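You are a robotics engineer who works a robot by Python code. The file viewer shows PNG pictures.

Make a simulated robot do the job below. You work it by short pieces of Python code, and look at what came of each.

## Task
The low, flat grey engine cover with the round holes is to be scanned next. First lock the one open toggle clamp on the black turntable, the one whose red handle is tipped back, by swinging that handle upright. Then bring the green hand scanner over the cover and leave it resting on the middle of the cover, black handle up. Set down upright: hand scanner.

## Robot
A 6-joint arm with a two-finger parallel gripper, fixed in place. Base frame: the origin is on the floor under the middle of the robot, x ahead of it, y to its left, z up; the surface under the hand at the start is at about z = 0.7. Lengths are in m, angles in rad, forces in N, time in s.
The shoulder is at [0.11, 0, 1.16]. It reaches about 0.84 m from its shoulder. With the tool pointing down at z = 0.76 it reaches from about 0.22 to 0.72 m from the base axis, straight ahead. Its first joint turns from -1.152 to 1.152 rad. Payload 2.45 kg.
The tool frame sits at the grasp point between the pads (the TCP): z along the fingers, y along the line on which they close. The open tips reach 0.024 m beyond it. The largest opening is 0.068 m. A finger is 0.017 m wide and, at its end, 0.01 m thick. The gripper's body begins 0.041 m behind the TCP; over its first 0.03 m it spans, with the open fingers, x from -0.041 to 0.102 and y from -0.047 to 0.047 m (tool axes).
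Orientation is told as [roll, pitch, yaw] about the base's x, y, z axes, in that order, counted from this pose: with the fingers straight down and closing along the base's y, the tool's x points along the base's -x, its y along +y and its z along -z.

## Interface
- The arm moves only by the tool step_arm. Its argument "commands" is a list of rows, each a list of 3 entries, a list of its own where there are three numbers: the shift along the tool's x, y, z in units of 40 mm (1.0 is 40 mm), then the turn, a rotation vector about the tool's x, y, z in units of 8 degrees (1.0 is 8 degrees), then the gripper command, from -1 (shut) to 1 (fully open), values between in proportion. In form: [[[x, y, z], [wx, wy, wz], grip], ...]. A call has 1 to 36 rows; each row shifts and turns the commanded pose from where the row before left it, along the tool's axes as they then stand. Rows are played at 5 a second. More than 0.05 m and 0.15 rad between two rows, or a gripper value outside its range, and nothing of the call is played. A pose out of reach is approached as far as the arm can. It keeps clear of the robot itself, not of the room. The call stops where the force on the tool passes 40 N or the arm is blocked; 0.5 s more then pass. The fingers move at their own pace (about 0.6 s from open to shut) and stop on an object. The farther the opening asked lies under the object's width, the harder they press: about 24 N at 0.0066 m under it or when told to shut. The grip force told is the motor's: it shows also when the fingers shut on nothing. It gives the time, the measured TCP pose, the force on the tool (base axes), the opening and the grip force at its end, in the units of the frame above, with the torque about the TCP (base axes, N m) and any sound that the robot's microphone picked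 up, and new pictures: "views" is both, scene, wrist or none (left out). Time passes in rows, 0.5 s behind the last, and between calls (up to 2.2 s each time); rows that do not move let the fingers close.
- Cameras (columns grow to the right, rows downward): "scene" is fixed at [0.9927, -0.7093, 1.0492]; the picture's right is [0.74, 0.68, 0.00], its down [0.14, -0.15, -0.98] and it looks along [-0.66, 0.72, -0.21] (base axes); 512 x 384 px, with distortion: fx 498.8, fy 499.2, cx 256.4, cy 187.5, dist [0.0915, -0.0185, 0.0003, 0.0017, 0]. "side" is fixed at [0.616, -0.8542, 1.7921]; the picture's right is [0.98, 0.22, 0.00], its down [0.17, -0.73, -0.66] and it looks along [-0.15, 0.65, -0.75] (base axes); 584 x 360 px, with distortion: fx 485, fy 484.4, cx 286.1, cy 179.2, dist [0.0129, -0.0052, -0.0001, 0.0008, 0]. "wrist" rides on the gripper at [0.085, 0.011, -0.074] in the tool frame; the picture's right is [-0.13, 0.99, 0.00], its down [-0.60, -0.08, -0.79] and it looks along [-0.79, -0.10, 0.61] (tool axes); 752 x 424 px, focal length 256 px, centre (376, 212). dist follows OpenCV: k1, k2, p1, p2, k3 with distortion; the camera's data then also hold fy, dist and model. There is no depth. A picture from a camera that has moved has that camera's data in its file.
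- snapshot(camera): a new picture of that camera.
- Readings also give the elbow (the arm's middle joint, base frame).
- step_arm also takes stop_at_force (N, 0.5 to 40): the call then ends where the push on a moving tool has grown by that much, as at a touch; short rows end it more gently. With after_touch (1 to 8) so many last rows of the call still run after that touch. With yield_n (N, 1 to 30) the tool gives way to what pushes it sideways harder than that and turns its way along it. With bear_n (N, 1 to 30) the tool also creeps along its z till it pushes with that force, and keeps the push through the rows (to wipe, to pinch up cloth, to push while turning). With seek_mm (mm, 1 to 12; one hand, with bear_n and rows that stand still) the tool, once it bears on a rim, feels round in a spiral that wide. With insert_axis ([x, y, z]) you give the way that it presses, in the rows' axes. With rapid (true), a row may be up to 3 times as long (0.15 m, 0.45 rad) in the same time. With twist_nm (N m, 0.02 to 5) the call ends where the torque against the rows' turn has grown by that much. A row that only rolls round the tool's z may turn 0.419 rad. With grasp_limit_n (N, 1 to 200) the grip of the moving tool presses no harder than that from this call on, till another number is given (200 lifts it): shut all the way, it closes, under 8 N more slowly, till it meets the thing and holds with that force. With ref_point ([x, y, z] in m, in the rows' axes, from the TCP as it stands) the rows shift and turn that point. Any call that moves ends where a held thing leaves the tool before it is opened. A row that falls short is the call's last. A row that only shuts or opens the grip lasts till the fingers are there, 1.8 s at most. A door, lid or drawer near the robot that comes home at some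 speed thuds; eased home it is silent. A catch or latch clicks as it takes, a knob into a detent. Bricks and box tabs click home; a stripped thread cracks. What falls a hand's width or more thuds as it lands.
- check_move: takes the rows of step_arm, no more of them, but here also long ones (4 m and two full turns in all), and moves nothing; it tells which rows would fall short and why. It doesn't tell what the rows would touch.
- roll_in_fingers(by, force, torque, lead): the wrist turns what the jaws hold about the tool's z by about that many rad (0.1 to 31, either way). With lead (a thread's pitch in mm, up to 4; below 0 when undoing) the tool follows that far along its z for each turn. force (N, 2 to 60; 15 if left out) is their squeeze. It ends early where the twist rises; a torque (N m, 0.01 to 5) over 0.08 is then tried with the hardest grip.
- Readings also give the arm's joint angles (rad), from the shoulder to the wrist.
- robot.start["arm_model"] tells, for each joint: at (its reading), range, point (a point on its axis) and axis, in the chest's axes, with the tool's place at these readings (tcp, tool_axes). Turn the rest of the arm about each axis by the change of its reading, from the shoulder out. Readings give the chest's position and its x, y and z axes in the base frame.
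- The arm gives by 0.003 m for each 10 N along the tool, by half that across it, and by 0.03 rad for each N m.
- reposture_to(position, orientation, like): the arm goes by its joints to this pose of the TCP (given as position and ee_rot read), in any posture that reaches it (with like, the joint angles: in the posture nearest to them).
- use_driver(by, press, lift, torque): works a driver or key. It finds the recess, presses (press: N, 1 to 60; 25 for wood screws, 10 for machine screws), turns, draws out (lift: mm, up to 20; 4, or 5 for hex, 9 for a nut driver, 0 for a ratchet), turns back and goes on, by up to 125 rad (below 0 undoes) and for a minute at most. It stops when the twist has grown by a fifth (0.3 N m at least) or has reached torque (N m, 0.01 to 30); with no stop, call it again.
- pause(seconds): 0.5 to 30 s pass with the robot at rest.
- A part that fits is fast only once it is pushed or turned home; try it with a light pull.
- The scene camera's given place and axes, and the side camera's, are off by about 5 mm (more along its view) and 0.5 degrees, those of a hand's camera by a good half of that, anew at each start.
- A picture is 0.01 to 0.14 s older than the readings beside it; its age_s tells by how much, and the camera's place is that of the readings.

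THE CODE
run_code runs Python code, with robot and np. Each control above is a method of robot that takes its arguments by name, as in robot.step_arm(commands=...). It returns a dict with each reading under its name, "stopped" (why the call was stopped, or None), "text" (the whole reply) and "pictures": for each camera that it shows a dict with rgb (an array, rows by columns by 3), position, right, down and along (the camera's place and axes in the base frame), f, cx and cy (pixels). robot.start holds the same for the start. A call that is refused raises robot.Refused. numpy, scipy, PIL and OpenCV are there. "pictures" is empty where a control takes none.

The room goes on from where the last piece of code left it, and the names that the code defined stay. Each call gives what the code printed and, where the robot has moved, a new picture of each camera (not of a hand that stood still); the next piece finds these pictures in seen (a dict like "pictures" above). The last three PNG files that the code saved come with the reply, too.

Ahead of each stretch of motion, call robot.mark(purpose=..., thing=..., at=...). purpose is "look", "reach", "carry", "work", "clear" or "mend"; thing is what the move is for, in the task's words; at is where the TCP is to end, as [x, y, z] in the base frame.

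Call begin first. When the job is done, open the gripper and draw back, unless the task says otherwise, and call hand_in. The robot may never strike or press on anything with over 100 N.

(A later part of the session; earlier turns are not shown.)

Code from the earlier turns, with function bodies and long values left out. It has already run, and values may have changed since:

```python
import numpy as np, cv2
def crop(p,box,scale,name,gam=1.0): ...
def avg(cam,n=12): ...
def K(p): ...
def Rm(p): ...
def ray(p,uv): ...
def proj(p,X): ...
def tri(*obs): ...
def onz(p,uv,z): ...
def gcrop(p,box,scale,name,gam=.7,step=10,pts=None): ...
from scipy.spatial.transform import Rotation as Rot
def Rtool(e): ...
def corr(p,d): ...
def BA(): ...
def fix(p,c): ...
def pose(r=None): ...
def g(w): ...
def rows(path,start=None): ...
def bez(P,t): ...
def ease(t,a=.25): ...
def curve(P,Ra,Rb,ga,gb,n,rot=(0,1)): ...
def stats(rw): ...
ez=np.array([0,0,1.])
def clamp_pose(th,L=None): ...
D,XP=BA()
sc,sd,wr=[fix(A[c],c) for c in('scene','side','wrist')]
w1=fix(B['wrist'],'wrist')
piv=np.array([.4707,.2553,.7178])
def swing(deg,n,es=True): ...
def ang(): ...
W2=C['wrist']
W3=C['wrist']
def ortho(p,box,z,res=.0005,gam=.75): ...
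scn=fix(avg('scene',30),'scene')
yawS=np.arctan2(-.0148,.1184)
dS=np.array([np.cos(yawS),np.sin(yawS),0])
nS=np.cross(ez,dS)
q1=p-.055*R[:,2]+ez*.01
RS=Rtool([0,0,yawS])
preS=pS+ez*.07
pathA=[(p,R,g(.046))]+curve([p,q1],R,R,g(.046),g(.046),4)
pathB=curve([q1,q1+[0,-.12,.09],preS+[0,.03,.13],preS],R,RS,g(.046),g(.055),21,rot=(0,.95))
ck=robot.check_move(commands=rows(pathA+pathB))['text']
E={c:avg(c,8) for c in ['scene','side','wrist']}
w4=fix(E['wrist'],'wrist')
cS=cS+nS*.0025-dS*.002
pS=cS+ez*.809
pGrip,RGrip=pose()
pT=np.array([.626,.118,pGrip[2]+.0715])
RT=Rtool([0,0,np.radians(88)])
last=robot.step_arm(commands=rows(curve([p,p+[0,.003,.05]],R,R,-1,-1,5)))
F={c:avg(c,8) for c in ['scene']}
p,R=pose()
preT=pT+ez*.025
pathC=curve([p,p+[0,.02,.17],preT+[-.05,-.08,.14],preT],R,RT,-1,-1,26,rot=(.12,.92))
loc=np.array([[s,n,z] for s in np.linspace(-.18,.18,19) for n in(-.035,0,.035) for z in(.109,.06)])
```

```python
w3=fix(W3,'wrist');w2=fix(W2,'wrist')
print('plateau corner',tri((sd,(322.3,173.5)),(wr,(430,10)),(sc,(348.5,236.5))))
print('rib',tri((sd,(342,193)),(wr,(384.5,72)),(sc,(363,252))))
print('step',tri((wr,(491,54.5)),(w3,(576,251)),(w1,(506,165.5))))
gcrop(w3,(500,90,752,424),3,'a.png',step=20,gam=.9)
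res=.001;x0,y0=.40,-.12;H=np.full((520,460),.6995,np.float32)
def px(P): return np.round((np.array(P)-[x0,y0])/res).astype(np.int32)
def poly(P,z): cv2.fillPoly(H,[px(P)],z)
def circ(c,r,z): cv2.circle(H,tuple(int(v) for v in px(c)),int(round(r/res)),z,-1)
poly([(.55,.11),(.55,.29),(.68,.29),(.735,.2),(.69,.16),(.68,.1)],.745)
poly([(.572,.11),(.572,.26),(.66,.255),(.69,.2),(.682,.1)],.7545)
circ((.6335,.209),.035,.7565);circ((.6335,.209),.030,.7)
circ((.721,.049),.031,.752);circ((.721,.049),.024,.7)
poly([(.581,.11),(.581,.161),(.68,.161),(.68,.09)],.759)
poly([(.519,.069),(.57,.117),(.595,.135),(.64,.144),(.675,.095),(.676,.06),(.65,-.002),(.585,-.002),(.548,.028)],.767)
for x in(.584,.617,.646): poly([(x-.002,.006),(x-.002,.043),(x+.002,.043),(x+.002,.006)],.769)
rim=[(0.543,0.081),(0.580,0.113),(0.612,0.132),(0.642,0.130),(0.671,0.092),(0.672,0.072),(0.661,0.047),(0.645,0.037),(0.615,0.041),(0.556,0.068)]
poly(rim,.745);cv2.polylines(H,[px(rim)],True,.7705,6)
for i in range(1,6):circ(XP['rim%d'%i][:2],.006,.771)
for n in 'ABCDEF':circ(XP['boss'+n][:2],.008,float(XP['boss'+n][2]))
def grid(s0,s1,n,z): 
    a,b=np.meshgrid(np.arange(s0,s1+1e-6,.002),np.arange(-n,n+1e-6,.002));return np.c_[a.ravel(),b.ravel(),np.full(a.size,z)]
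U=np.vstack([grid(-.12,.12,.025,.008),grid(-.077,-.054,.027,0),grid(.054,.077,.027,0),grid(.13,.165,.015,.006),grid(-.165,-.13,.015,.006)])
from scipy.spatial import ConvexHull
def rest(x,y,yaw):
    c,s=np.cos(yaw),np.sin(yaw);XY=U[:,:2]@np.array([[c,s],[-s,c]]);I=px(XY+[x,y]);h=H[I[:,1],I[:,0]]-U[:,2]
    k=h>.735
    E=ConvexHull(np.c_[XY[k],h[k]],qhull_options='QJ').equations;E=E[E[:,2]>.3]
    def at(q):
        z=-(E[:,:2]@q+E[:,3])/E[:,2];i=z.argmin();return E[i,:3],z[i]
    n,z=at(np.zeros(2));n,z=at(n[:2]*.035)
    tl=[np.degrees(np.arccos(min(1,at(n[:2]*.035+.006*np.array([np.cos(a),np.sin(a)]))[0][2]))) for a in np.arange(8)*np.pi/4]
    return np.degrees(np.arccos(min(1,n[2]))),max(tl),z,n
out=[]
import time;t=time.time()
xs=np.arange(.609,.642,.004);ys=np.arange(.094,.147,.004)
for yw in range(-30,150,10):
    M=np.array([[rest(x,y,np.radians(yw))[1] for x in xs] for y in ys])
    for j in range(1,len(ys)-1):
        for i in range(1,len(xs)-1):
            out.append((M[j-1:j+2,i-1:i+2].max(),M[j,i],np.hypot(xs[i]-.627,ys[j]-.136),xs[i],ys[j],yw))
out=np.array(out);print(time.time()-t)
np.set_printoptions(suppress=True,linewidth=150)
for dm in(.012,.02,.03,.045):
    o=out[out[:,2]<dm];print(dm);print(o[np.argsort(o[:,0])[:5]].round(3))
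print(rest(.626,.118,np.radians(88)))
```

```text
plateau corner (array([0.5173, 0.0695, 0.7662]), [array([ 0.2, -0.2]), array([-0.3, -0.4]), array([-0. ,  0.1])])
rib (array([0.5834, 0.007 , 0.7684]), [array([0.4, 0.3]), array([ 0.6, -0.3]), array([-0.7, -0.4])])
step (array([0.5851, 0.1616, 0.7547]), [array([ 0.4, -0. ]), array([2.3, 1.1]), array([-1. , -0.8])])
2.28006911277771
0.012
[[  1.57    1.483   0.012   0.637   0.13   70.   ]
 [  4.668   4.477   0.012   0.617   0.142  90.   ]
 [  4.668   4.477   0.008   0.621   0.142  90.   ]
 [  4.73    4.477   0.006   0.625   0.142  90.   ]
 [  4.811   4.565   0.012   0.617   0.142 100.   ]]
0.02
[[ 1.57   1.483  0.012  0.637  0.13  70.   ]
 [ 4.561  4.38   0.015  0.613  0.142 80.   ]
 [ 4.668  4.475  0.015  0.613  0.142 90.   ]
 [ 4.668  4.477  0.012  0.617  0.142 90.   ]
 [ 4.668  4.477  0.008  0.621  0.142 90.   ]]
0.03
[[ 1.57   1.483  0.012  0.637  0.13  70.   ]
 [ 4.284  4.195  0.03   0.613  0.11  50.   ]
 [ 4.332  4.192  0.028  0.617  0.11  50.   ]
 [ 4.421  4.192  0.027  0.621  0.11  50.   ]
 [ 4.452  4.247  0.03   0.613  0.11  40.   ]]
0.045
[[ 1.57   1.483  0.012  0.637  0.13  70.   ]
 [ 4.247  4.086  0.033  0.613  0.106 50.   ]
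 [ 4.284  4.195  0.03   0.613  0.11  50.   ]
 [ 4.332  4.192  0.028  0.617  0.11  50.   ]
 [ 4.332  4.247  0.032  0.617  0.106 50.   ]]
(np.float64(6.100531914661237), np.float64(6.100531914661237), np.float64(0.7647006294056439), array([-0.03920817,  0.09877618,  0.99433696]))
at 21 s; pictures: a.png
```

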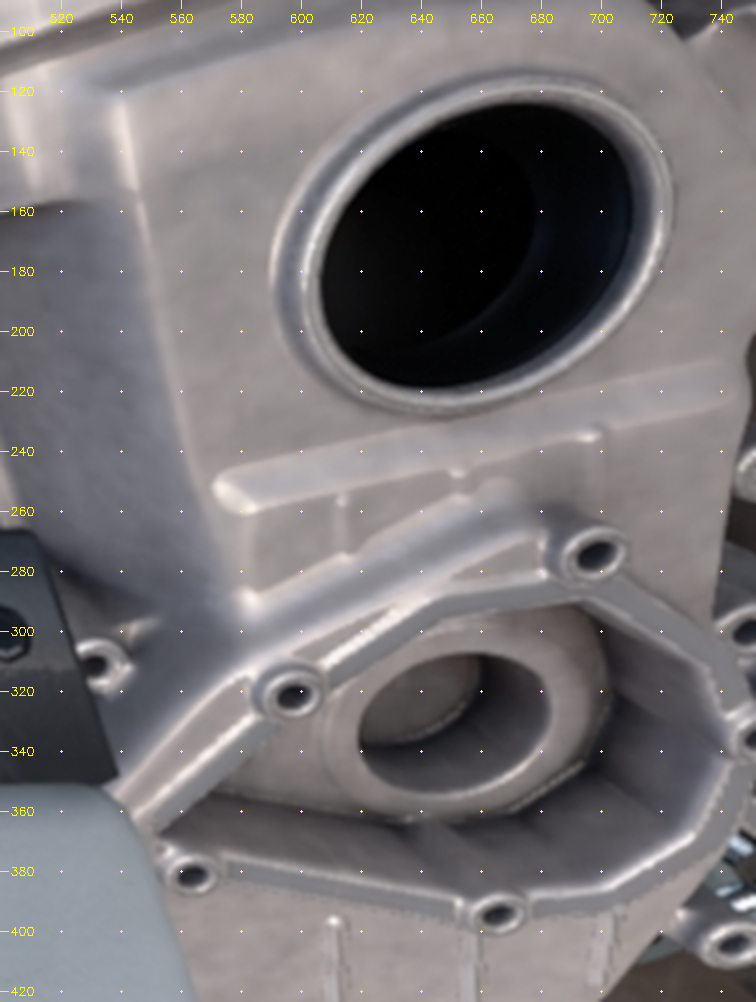

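```python
xs=np.arange(.621,.648,.003);ys=np.arange(.118,.146,.003)
for yw in(65,70,75,80,85):
    print(yw);print(np.r_[0,xs].round(3));print(np.c_[ys,np.array([[rest(x,y,np.radians(yw))[1] for x in xs] for y in ys]).round(1)])
```

```text
65
[0.    0.621 0.624 0.627 0.63  0.633 0.636 0.639 0.642 0.645 0.648]
[[ 0.118  9.3    9.7    8.     5.4    4.7    6.2    6.1    6.1    6.1    8.6  ]
 [ 0.121  9.     9.3    9.8    4.7    4.6    6.2    9.     8.8    8.5    8.3  ]
 [ 0.124  9.2   10.4    9.5    6.     6.     6.2    8.7    1.3    1.2    4.   ]
 [ 0.127  9.5    1.     5.8    5.8    5.9    0.     1.5    1.4    1.2    8.4  ]
 [ 0.13   0.8    0.9    1.     1.1    1.3    1.2    1.7    1.5    8.4    8.1  ]
 [ 0.133  9.5    9.2    1.     1.1    1.2    1.3    1.7    1.5    8.2    7.9  ]
 [ 0.136  9.9    9.3    8.6    8.5    1.1    1.3    1.4    1.7    8.1    7.7  ]
 [ 0.139  8.5   10.1    8.8    7.8    8.     8.2    7.3    8.3    8.1    8.1  ]
 [ 0.142  5.9    8.3    8.4    7.6    7.9    7.7    7.2    8.     8.1    8.1  ]
 [ 0.145  5.9    5.9    9.     7.3    7.4    6.7    8.     5.9    8.1    7.9  ]]
70
[0.    0.621 0.624 0.627 0.63  0.633 0.636 0.639 0.642 0.645 0.648]
[[ 0.118  8.3    8.7    8.7    8.     4.6    5.6    6.1    8.7    8.4    8.3  ]
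 [ 0.121  8.3    8.5    8.9    8.5    5.3    5.5    8.5    8.5    8.1    8.2  ]
 [ 0.124  8.3    8.6    8.9    8.7    5.9    0.8    1.4    1.3    1.1    7.9  ]
 [ 0.127  8.3    8.8    5.6    1.1    1.3    1.5    1.5    1.3    1.2    8.3  ]
 [ 0.13   0.8    0.9    1.     1.1    1.2    1.4    1.6    1.4    1.3    7.7  ]
 [ 0.133  9.1    4.     4.     1.1    1.2    1.4    1.5    1.5    8.1    7.9  ]
 [ 0.136  9.1    9.1    9.1    8.3    8.3    1.3    1.5    2.7    8.     7.9  ]
 [ 0.139  9.3    8.8    8.6    7.9    8.4    7.7    7.7    8.3    8.     7.7  ]
 [ 0.142  9.6   10.1    8.1    7.7    7.2    7.8    7.4    8.5    8.     8.   ]
 [ 0.145  7.5    7.8   10.2    7.4    7.5    6.7    7.5    7.6    8.1    8.2  ]]
75
[0.    0.621 0.624 0.627 0.63  0.633 0.636 0.639 0.642 0.645 0.648]
[[0.118 7.5   8.    7.9   8.3   4.5   4.8   8.7   8.2   8.1   7.9  ]
 [0.121 7.5   7.8   8.2   7.8   8.1   5.    8.3   8.    7.7   7.5  ]
 [0.124 7.3   7.9   8.2   7.9   5.8   1.1   1.4   7.8   7.6   7.1  ]
 [0.127 7.3   7.6   8.3   1.1   1.2   1.3   1.5   1.3   1.1   6.8  ]
 [0.13  7.2   0.8   1.    1.1   1.3   1.3   1.5   1.3   7.9   8.   ]
 [0.133 9.    8.8   2.9   1.4   1.2   1.3   1.6   1.4   7.9   7.6  ]
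 [0.136 8.9   9.    8.6   8.4   5.1   1.3   1.1   1.4   7.7   7.6  ]
 [0.139 9.    9.2   8.    8.1   7.9   7.9   7.9   8.3   7.9   7.6  ]
 [0.142 9.2   8.9   7.6   7.6   7.5   7.4   7.6   8.    8.    7.9  ]
 [0.145 9.8   8.3   8.    7.2   7.1   6.7   7.2   7.8   8.1   7.8  ]]
80
[0.    0.621 0.624 0.627 0.63  0.633 0.636 0.639 0.642 0.645 0.648]
[[0.118 6.6   7.    7.5   7.4   7.2   5.6   5.2   8.3   7.7   7.5  ]
 [0.121 6.7   7.1   7.5   7.2   6.9   7.1   4.7   7.6   7.1   6.8  ]
 [0.124 6.6   7.    7.3   7.5   7.2   5.6   5.    5.2   6.7   6.4  ]
 [0.127 6.5   6.9   7.2   7.4   1.1   1.3   1.4   6.7   6.4   6.1  ]
 [0.13  6.4   1.3   0.9   1.    1.1   1.3   1.4   1.3   6.    5.9  ]
 [0.133 6.    6.4   1.4   1.    1.1   1.2   1.4   1.3   8.2   5.7  ]
 [0.136 6.    6.4   8.1   8.4   1.4   1.2   1.3   1.3   8.1   5.4  ]
 [0.139 5.7   9.    7.8   7.8   7.7   7.6   4.    8.6   7.9   7.8  ]
 [0.142 5.7   9.2   7.6   7.4   7.5   7.6   7.4   8.4   7.9   7.9  ]
 [0.145 8.3   9.6   7.4   7.1   6.9   6.9   7.5   8.3   8.    7.7  ]]
85
[0.    0.621 0.624 0.627 0.63  0.633 0.636 0.639 0.642 0.645 0.648]
[[0.118 6.2   6.2   6.4   6.8   6.5   5.7   5.2   5.4   5.3   7.2  ]
 [0.121 6.    6.    6.3   6.9   6.8   6.4   5.    5.3   6.8   6.7  ]
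 [0.124 5.7   5.9   6.4   6.8   6.5   6.7   5.    5.3   5.7   6.4  ]
 [0.127 5.6   5.8   6.3   6.9   1.1   4.7   4.9   5.2   6.2   6.2  ]
 [0.13  5.4   5.6   0.9   1.    1.2   1.3   1.    5.2   6.    6.1  ]
 [0.133 4.9   5.2   1.3   1.    1.1   1.3   1.4   5.6   5.7   6.   ]
 [0.136 4.7   5.    5.9   6.7   2.9   1.3   1.4   5.5   5.5   6.4  ]
 [0.139 4.6   4.6   6.    7.7   7.5   7.9   3.4   8.1   9.    6.6  ]
 [0.142 4.4   4.5   5.9   7.3   7.1   7.2   7.3   8.1   5.2   6.8  ]
 [0.145 4.3   4.4   8.3   6.9   6.8   6.6   7.1   7.7   7.8   6.8  ]]
at 21 s; pictures: none, as the robot has not moved
```

```python
pT=np.array([.6357,.1318,.872]); RT=Rtool([0,0,np.radians(76)])
p,R=pose(); preT=pT+ez*.027
pathC=curve([p,p+[0,.02,.17],preT+[-.055,-.08,.15],preT],R,RT,-1,-1,25,rot=(.1,.85))
ck=robot.check_move(commands=rows(pathC))['text'];print(ck,stats(rows(pathC)))
cl=min(np.hypot(np.maximum(np.linalg.norm((q+loc@Q.T)[:,:2]-c[:2],axis=1)-.012,0),np.maximum((q+loc@Q.T)[:,2]-.845,0)).min() for q,Q,_ in pathC for c in [XP['c2'],XP['c3'],piv]);print(cl)
assert 'every row is in reach' in ck and cl>.035
robot.mark(purpose='carry',thing='green hand scanner',at=pT.tolist())
last=robot.step_arm(commands=rows(pathC));print(last['text'])
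G={c:fix(avg(c,8),c) for c in ['scene','side','wrist']}
p,R=pose()
ft=[p+R@[s,n,.109] for s in(-.076,-.053,.055,.078) for n in(-.027,.027)]
gcrop(G['scene'],(320,150,512,300),6,'a.png',gam=.55,pts=ft)
gcrop(G['side'],(300,100,430,230),7,'b.png',pts=[p+R@RGrip.T@(XP[n]-pGrip) for n in('btn','scr1','scr2','scr3')])
```

```text
every row is in reach (np.float64(0.7340969424132752), np.float64(0.6522508784427595), 25)
0.046536374770820746
clock: 26.7
position: [0.6357, 0.1316, 0.8996]
ee_rot: [-0.003, -0.006, 1.327]
wrist_force: [0.1, 0.1, -8.4]
moment: [0.02, 0.02, 0.04]
grip_width: 0.0267
grasp_force: 24.2
joint angles: [-0.244, 1.007, 0.0, 1.374, 0.005, 0.757, -1.089]
elbow: [0.3817, 0.0689, 1.3046]
joints allow a turn about the tool's z of: [4.014, -1.92]
chest position: [0.1093, 0.0003, 1.1601]
chest axes: [[1.0, 0.0, -0.0001], [0.0, 1.0, 0.0], [0.0001, 0.0, 1.0]]
at 27 s; pictures: scene, wrist, side, a.png, b.png
```

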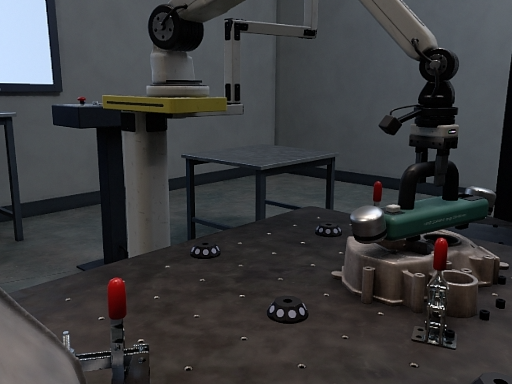

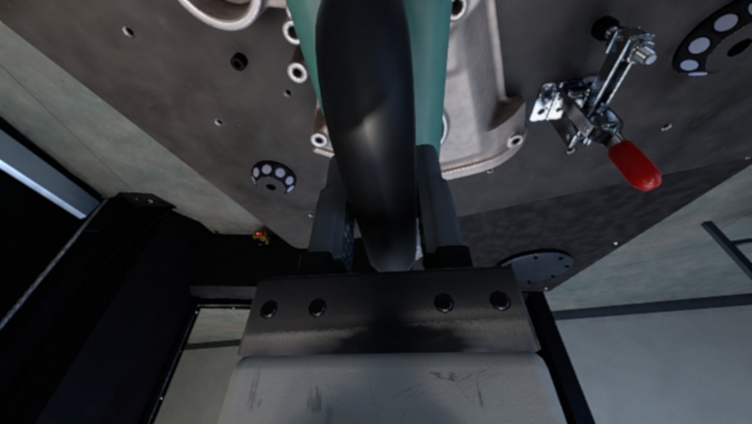

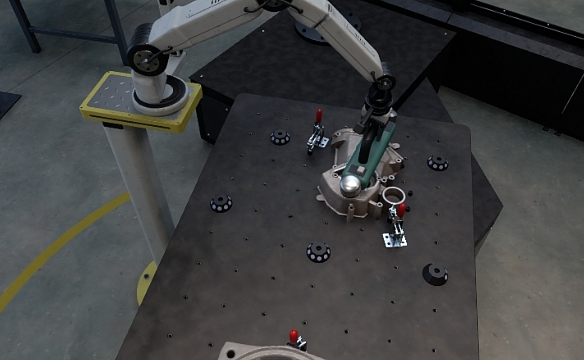

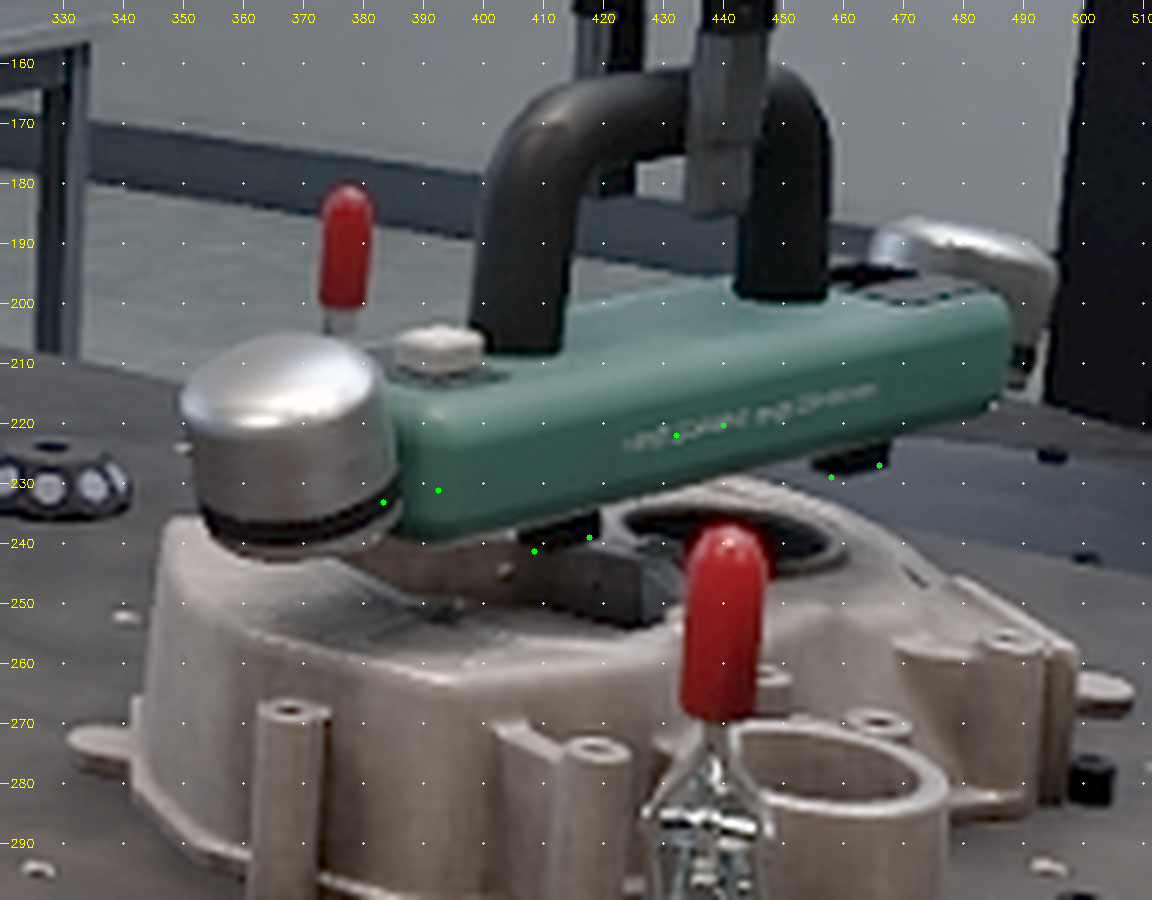

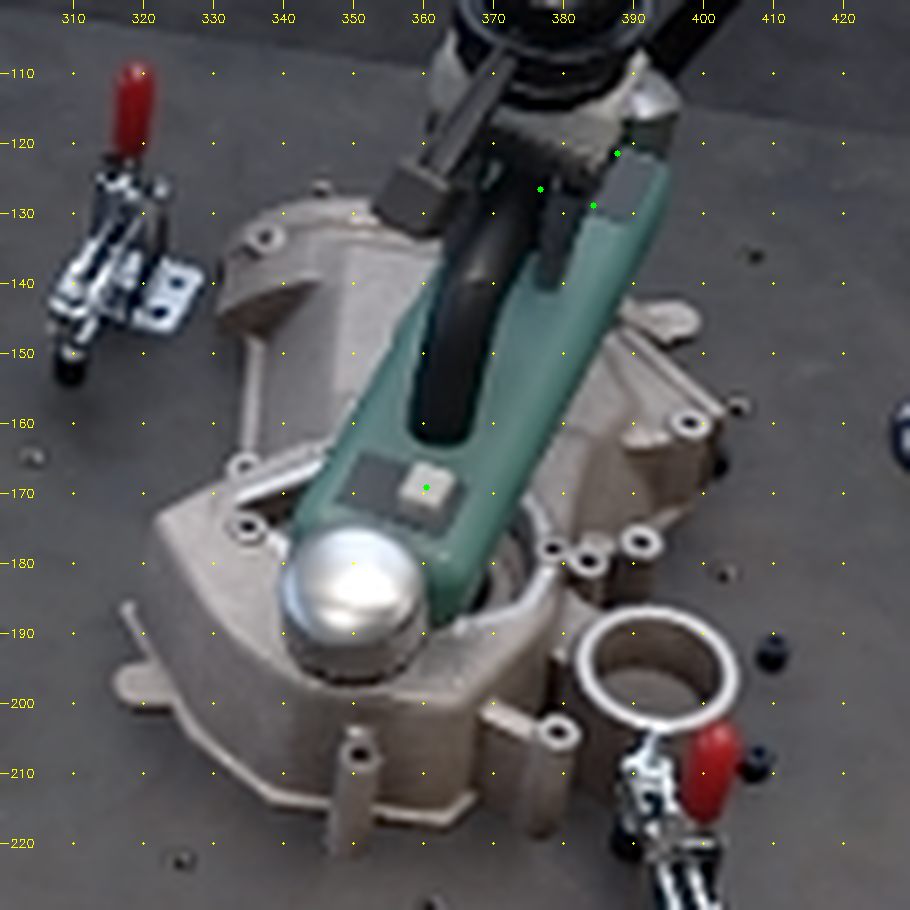

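```python
p,R=pose()
zs=[.004,.009,.013,.016]+list(np.arange(.018,.0345,.0016))
path=[(p-ez*z,R,-1) for z in zs]
robot.mark(purpose='carry',thing='green hand scanner',at=pT.tolist())
last=robot.step_arm(commands=rows(path),stop_at_force=6);print(last['text'])
G={c:fix(avg(c,8),c) for c in ['scene']}
gcrop(G['scene'],(320,150,512,300),6,'a.png',gam=.55)
```

```text
clock: 29.6
position: [0.6347, 0.1318, 0.8779]
ee_rot: [0.001, -0.001, 1.329]
wrist_force: [0.3, 0.0, -8.2]
moment: [0.0, 0.03, 0.03]
grip_width: 0.0267
grasp_force: 23.8
joint angles: [-0.246, 1.056, 0.0, 1.354, 0.0, 0.731, -1.082]
elbow: [0.3909, 0.0718, 1.2917]
joints allow a turn about the tool's z of: [4.014, -1.92]
chest position: [0.1093, 0.0003, 1.1601]
chest axes: [[1.0, 0.0, -0.0001], [0.0, 1.0, 0.0], [0.0001, 0.0, 1.0]]
stopped in row 12: the force on the tool changed by as much as was asked; the commanded pose now lies on the row's line, as far along as the tool got
at 30 s; pictures: scene, wrist, side, a.png
```

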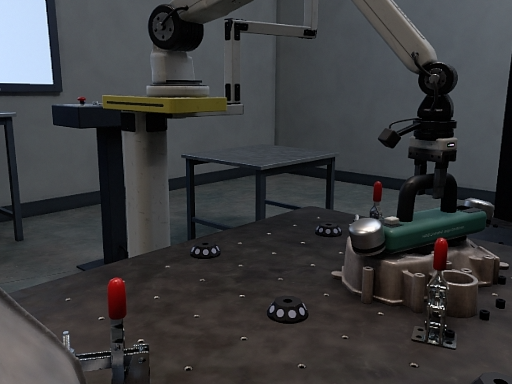

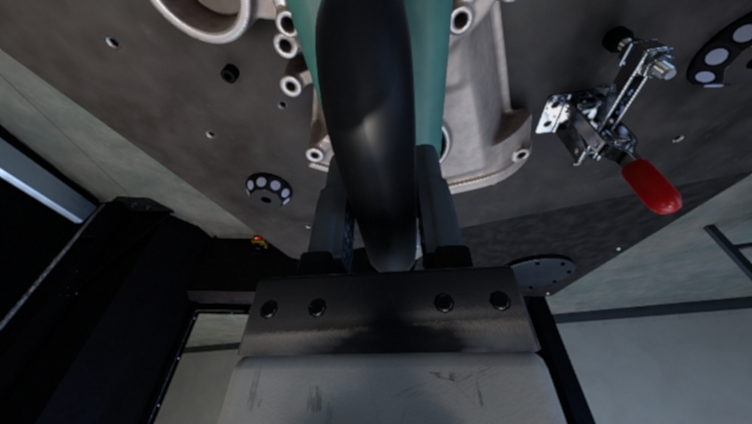

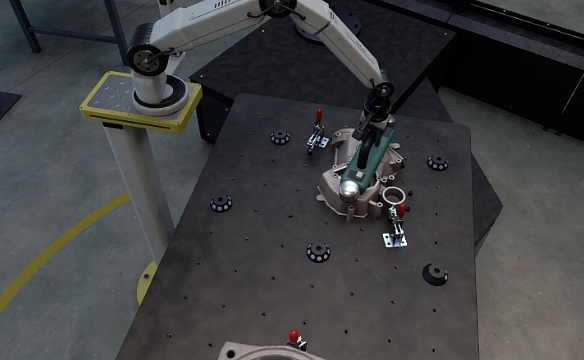

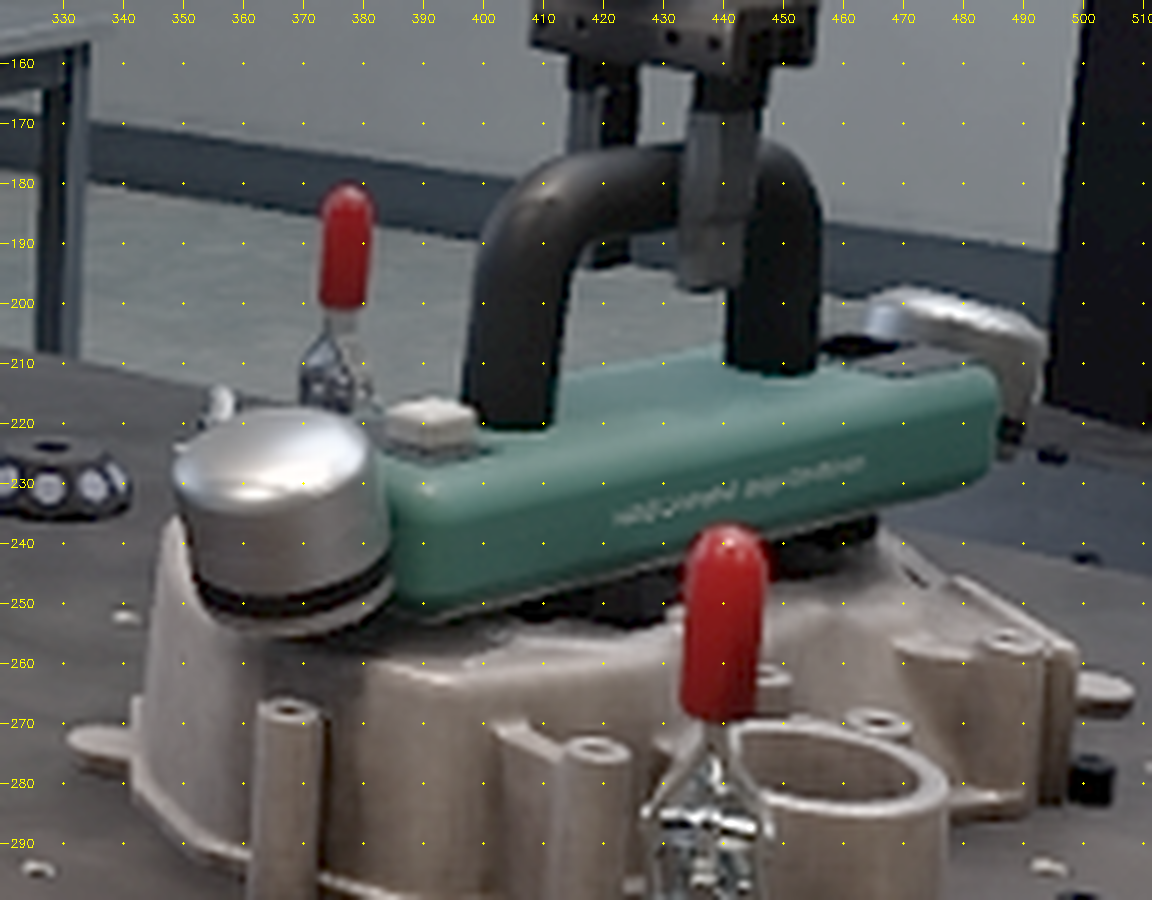

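```python
p,R=pose()
path=[(p-ez*z,R,-1) for z in (.0015,.003,.003,.003,.003)]
last=robot.step_arm(commands=rows(path));print(last['text'])
def cop():
    Fz=np.array(last['wrist_force'])-[.1,0,-8.4];M=np.array(last['moment'])-[.01,.02,.03]
    h=-.105
    return Fz,M,np.array([(h*Fz[0]-M[1])/Fz[2],(M[0]+h*Fz[1])/Fz[2]])
print(cop())
```

```text
clock: 30.6
position: [0.6352, 0.1322, 0.8776]
ee_rot: [0.002, 0.003, 1.328]
wrist_force: [0.5, 1.6, -2.2]
mean force: [0.69, 1.43, -2.11]
moment: [-0.1, 0.1, -0.01]
grip_width: 0.0267
grasp_force: 24.0
joint angles: [-0.248, 1.059, 0.0, 1.347, -0.003, 0.737, -1.077]
elbow: [0.3923, 0.0718, 1.2893]
joints allow a turn about the tool's z of: [4.014, -1.92]
chest position: [0.1093, 0.0003, 1.1601]
chest axes: [[1.0, 0.0, 0.0], [0.0, 1.0, 0.0], [0.0, 0.0, 1.0]]
(array([0.4, 1.6, 6.2]), array([-0.11,  0.08, -0.04]), array([-0.01967742, -0.04483871]))
at 31 s; pictures: scene, wrist, side
```

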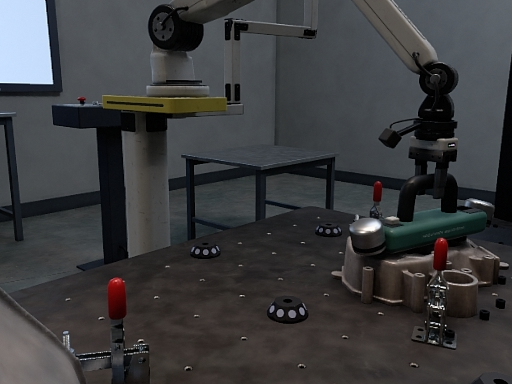

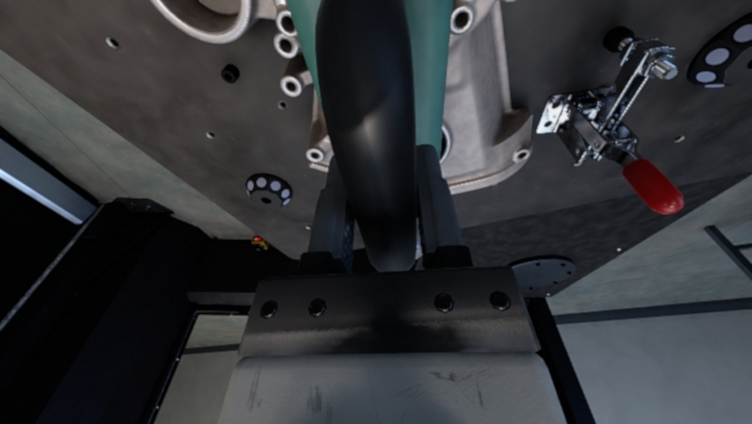

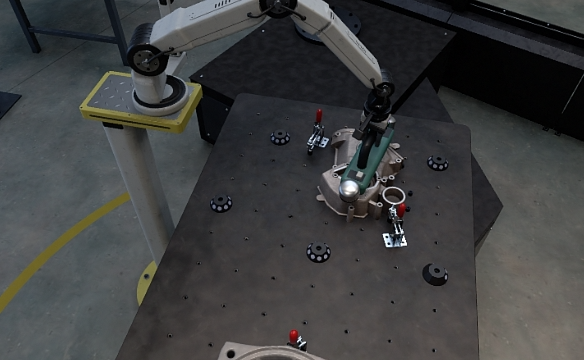

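```python
p,R=pose()
ref=np.array([.056,0,.109]);Q=R@Rot.from_rotvec([0,np.radians(5),0]).as_matrix()
robot.mark(purpose='carry',thing='green hand scanner',at=(p+R@ref-Q@ref).tolist())
last=robot.step_arm(commands=[[[0,0,0],[0,.55/8,0],-1]]*10,ref_point=ref.tolist(),twist_nm=.2);print(last['text'])
print(cop(),np.degrees(np.arccos(-pose()[1][2,2])))
G={c:fix(avg(c,8),c) for c in ['scene']}
gcrop(G['scene'],(320,150,512,300),6,'a.png',gam=.55)
```

```text
clock: 32.9
position: [0.6369, 0.1423, 0.8709]
ee_rot: [0.002, 0.092, 1.331]
wrist_force: [-1.7, -0.3, 0.7]
moment: [0.15, 0.03, 0.13]
grip_width: 0.0267
grasp_force: 24.3
joint angles: [-0.288, 1.107, 0.0, 1.272, -0.108, 0.813, -0.967]
elbow: [0.3948, 0.0842, 1.2732]
joints allow a turn about the tool's z of: [3.84, -1.92]
chest position: [0.1091, 0.0003, 1.1601]
chest axes: [[1.0, 0.0, 0.0001], [0.0, 1.0, 0.0], [-0.0001, 0.0, 1.0]]
(array([-1.8, -0.3,  9.1]), array([0.14, 0.01, 0.1 ]), array([0.01967033, 0.01884615])) 5.272453613205493
at 33 s; pictures: scene, wrist, side, a.png
```

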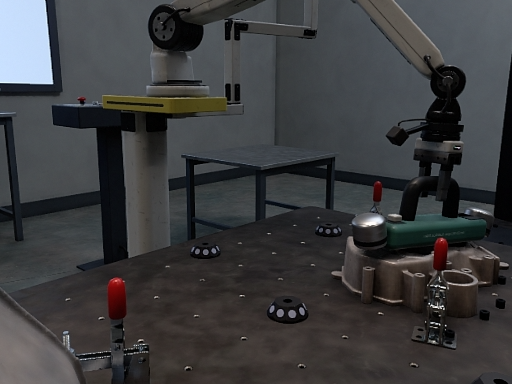

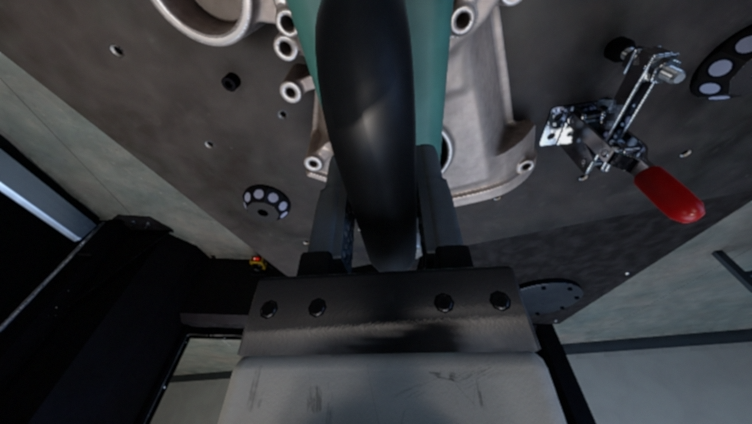

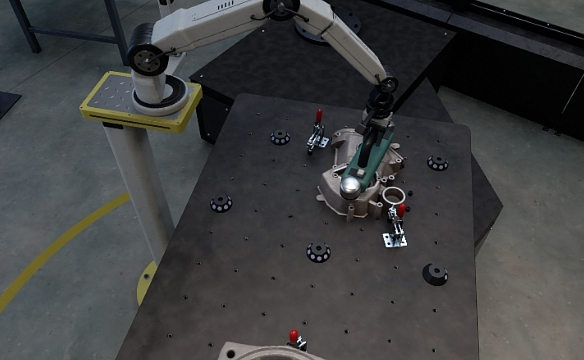

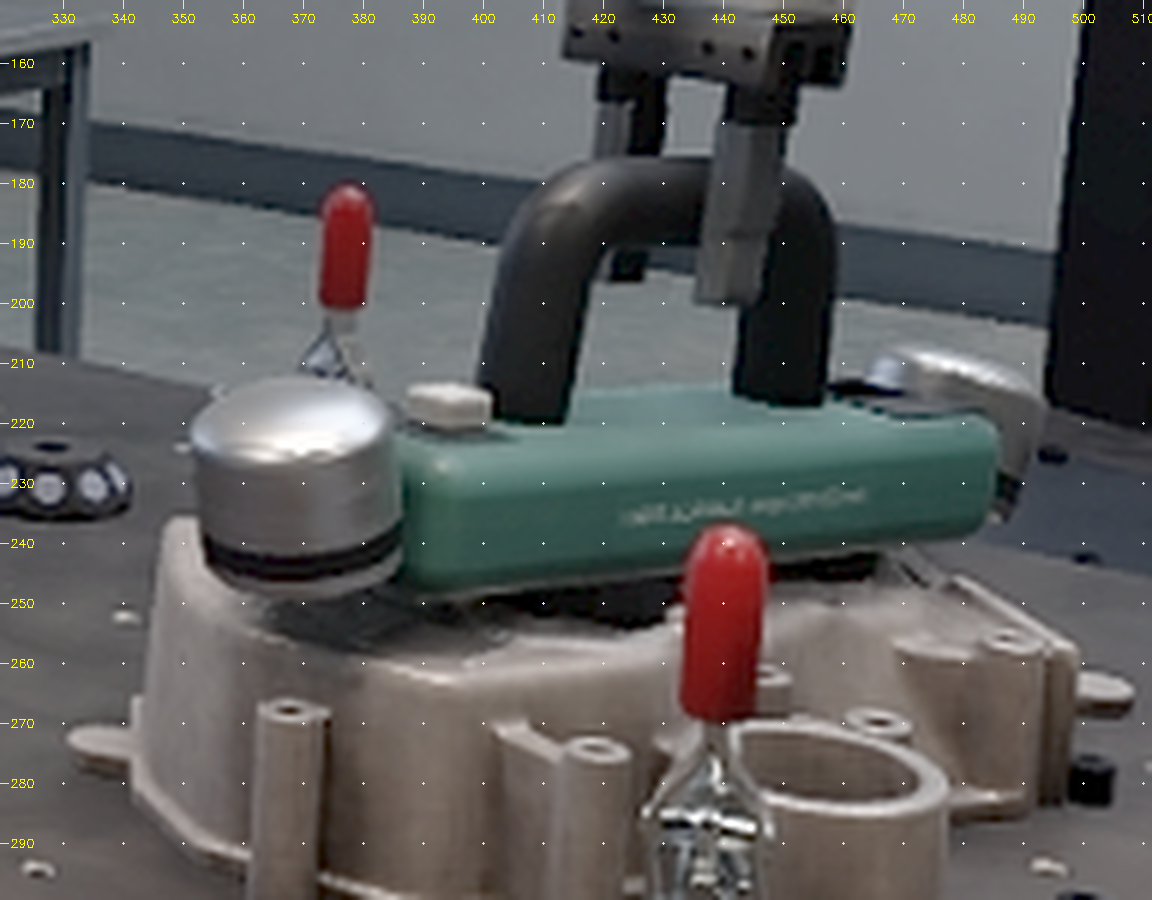

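```python
p,R=pose(); pOut=p+np.array([-.03,.005,.14])
robot.mark(purpose='clear',thing='green hand scanner',at=pOut.tolist())
last=robot.step_arm(commands=[[[0,0,0],[0,0,0],1]]);print(last['text'])
G2={c:fix(avg(c,8),c) for c in ['scene']}
gcrop(G2['scene'],(320,150,512,300),6,'a.png',gam=.55)
```

```text
clock: 34.6
position: [0.6365, 0.1419, 0.8714]
ee_rot: [0.002, 0.092, 1.331]
wrist_force: [0.1, 0.1, 0.0]
mean force: [-0.66, 0.08, -2.4]
moment: [-0.03, 0.02, 0.02]
grip_width: 0.0678
grasp_force: 0.0
joint angles: [-0.286, 1.103, 0.0, 1.276, -0.106, 0.813, -0.969]
elbow: [0.392, 0.082, 1.2773]
joints allow a turn about the tool's z of: [3.84, -1.92]
chest position: [0.1092, 0.0003, 1.1601]
chest axes: [[1.0, 0.0, 0.0], [0.0, 1.0, 0.0], [0.0, 0.0, 1.0]]
at 35 s; pictures: scene, wrist, side, a.png
```

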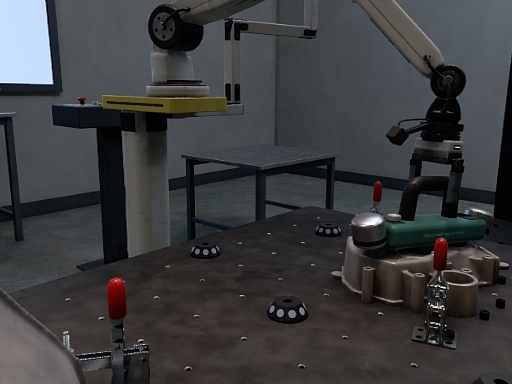

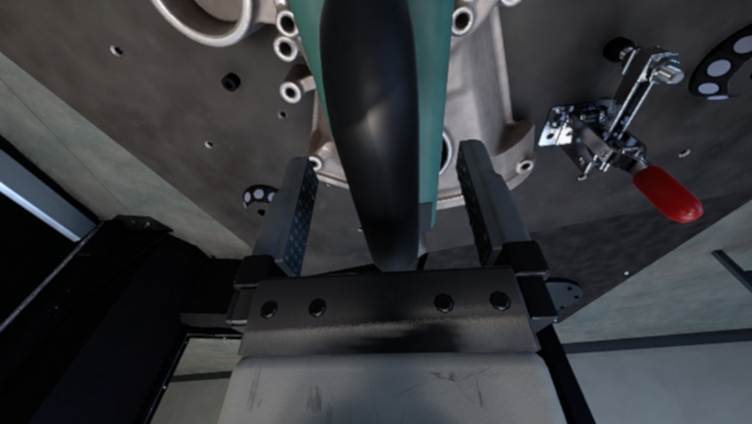

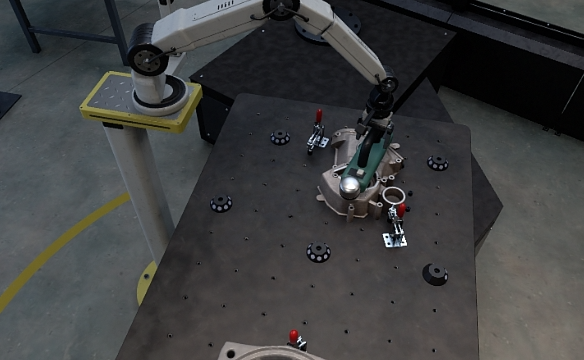

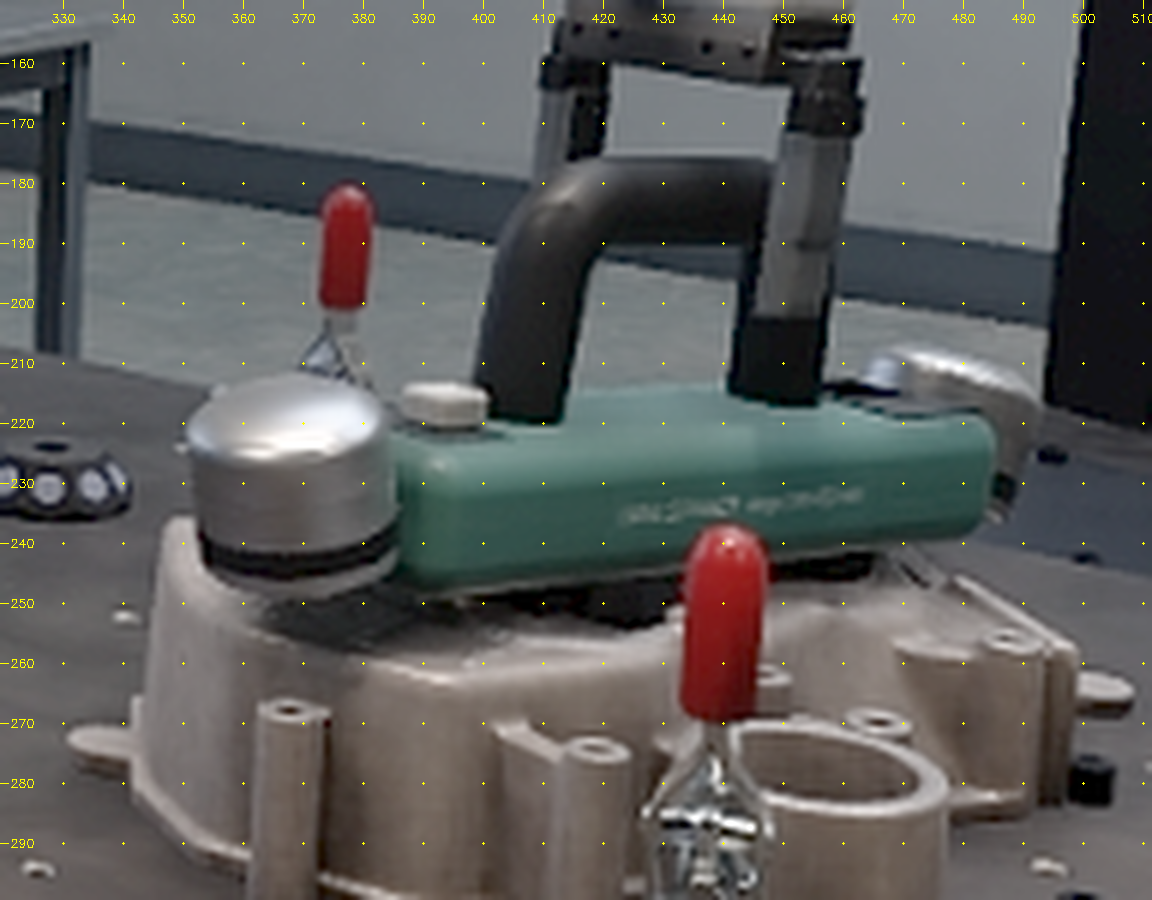

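```python
p,R=pose(); pOut=p+np.array([-.03,.005,.15])
robot.mark(purpose='clear',thing='green hand scanner',at=pOut.tolist())
last=robot.step_arm(commands=rows(curve([p,p-.1*R[:,2],pOut],R,R,1,1,8)));print(last['text'])
Z={c:fix(avg(c,8),c) for c in ['scene','side','wrist']}
gcrop(Z['scene'],(320,150,512,330),5,'a.png',gam=.6,pts=[piv+ez*.116]+[XP['boss'+n] for n in 'ABCD'])
gcrop(Z['side'],(295,95,430,255),6,'b.png',pts=[piv+ez*.116]+[XP['boss'+n] for n in 'ABCDE'])
print(np.abs(Z['scene']['rgb'][212:255,350:430].astype(float)-G2['scene']['rgb'][212:255,350:430]).mean())
```

```text
clock: 36.6
position: [0.6078, 0.1468, 1.0206]
ee_rot: [0.002, 0.092, 1.331]
wrist_force: [0.8, -0.2, 0.8]
moment: [0.0, 0.0, 0.0]
grip_width: 0.0678
grasp_force: 0.1
joint angles: [-0.312, 0.735, 0.0, 1.47, -0.091, 0.988, -0.967]
elbow: [0.3337, 0.0719, 1.3767]
joints allow a turn about the tool's z of: [3.84, -1.92]
chest position: [0.1092, 0.0003, 1.1601]
chest axes: [[1.0, 0.0, 0.0], [0.0, 1.0, 0.0], [0.0, 0.0, 1.0]]
1.7965116279069768
at 37 s; pictures: scene, wrist, side, a.png, b.png
```

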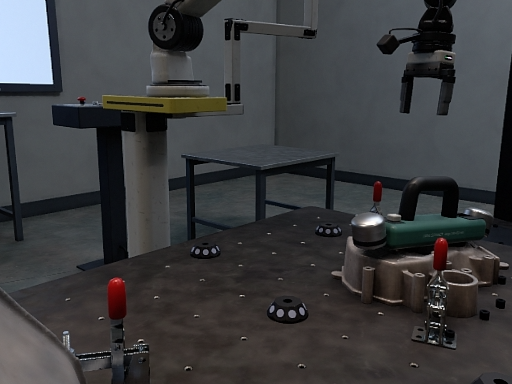

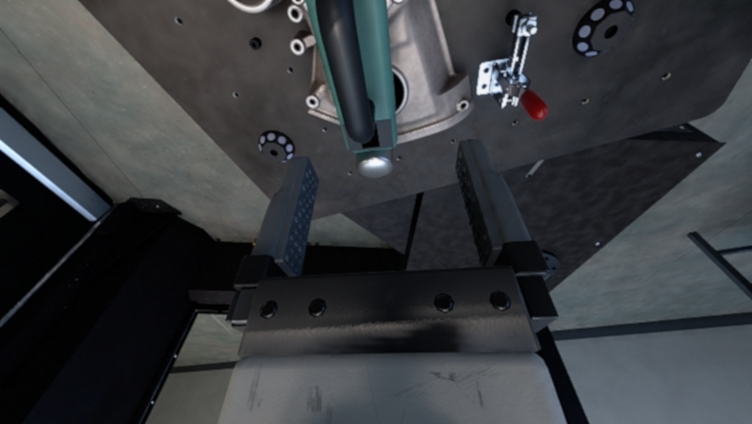

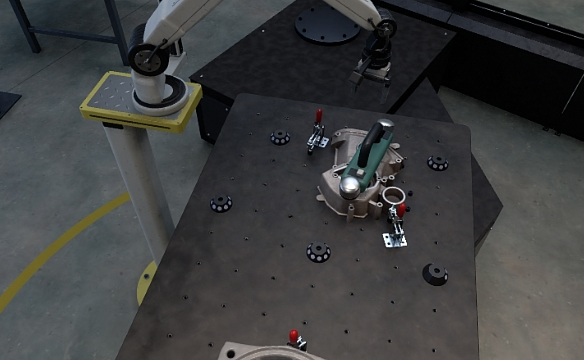

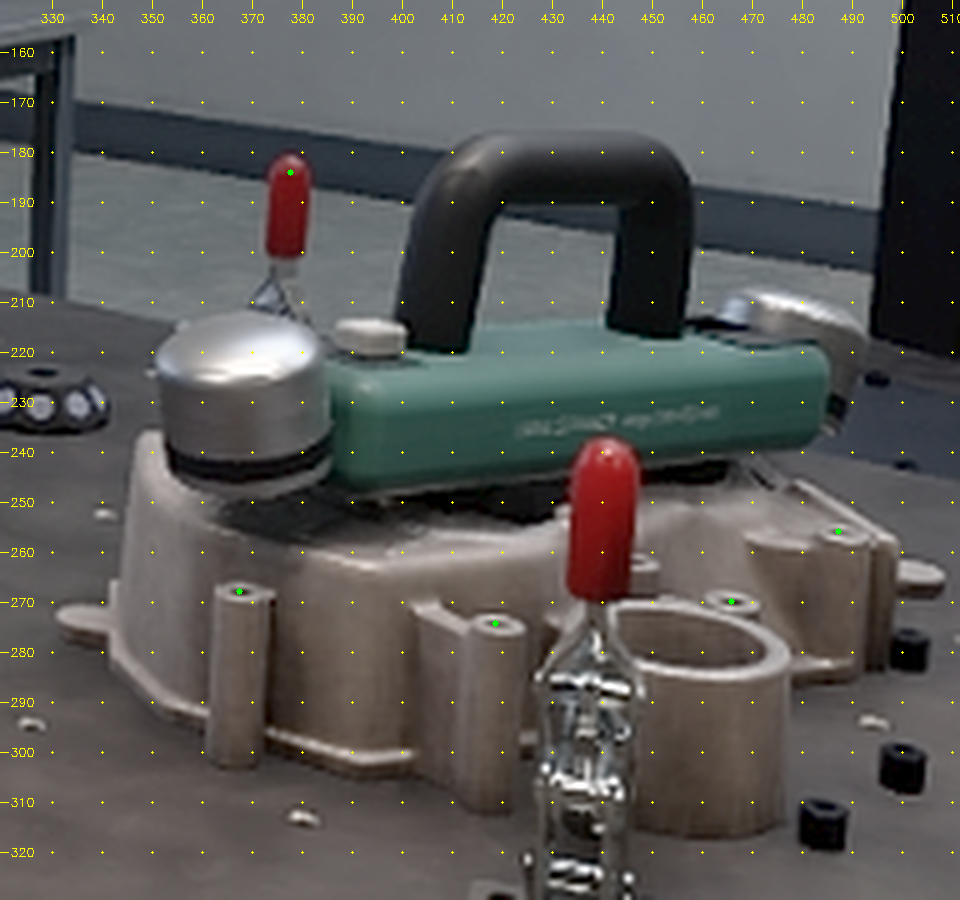

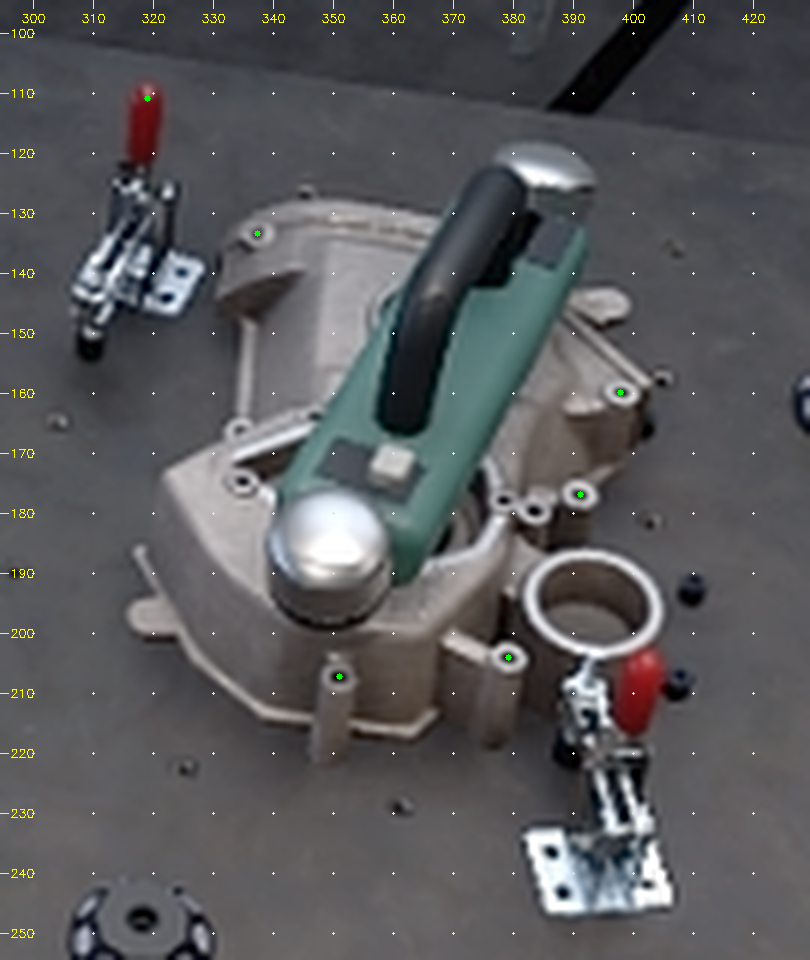

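Request:
hand_in()

```text
Handed in.
```

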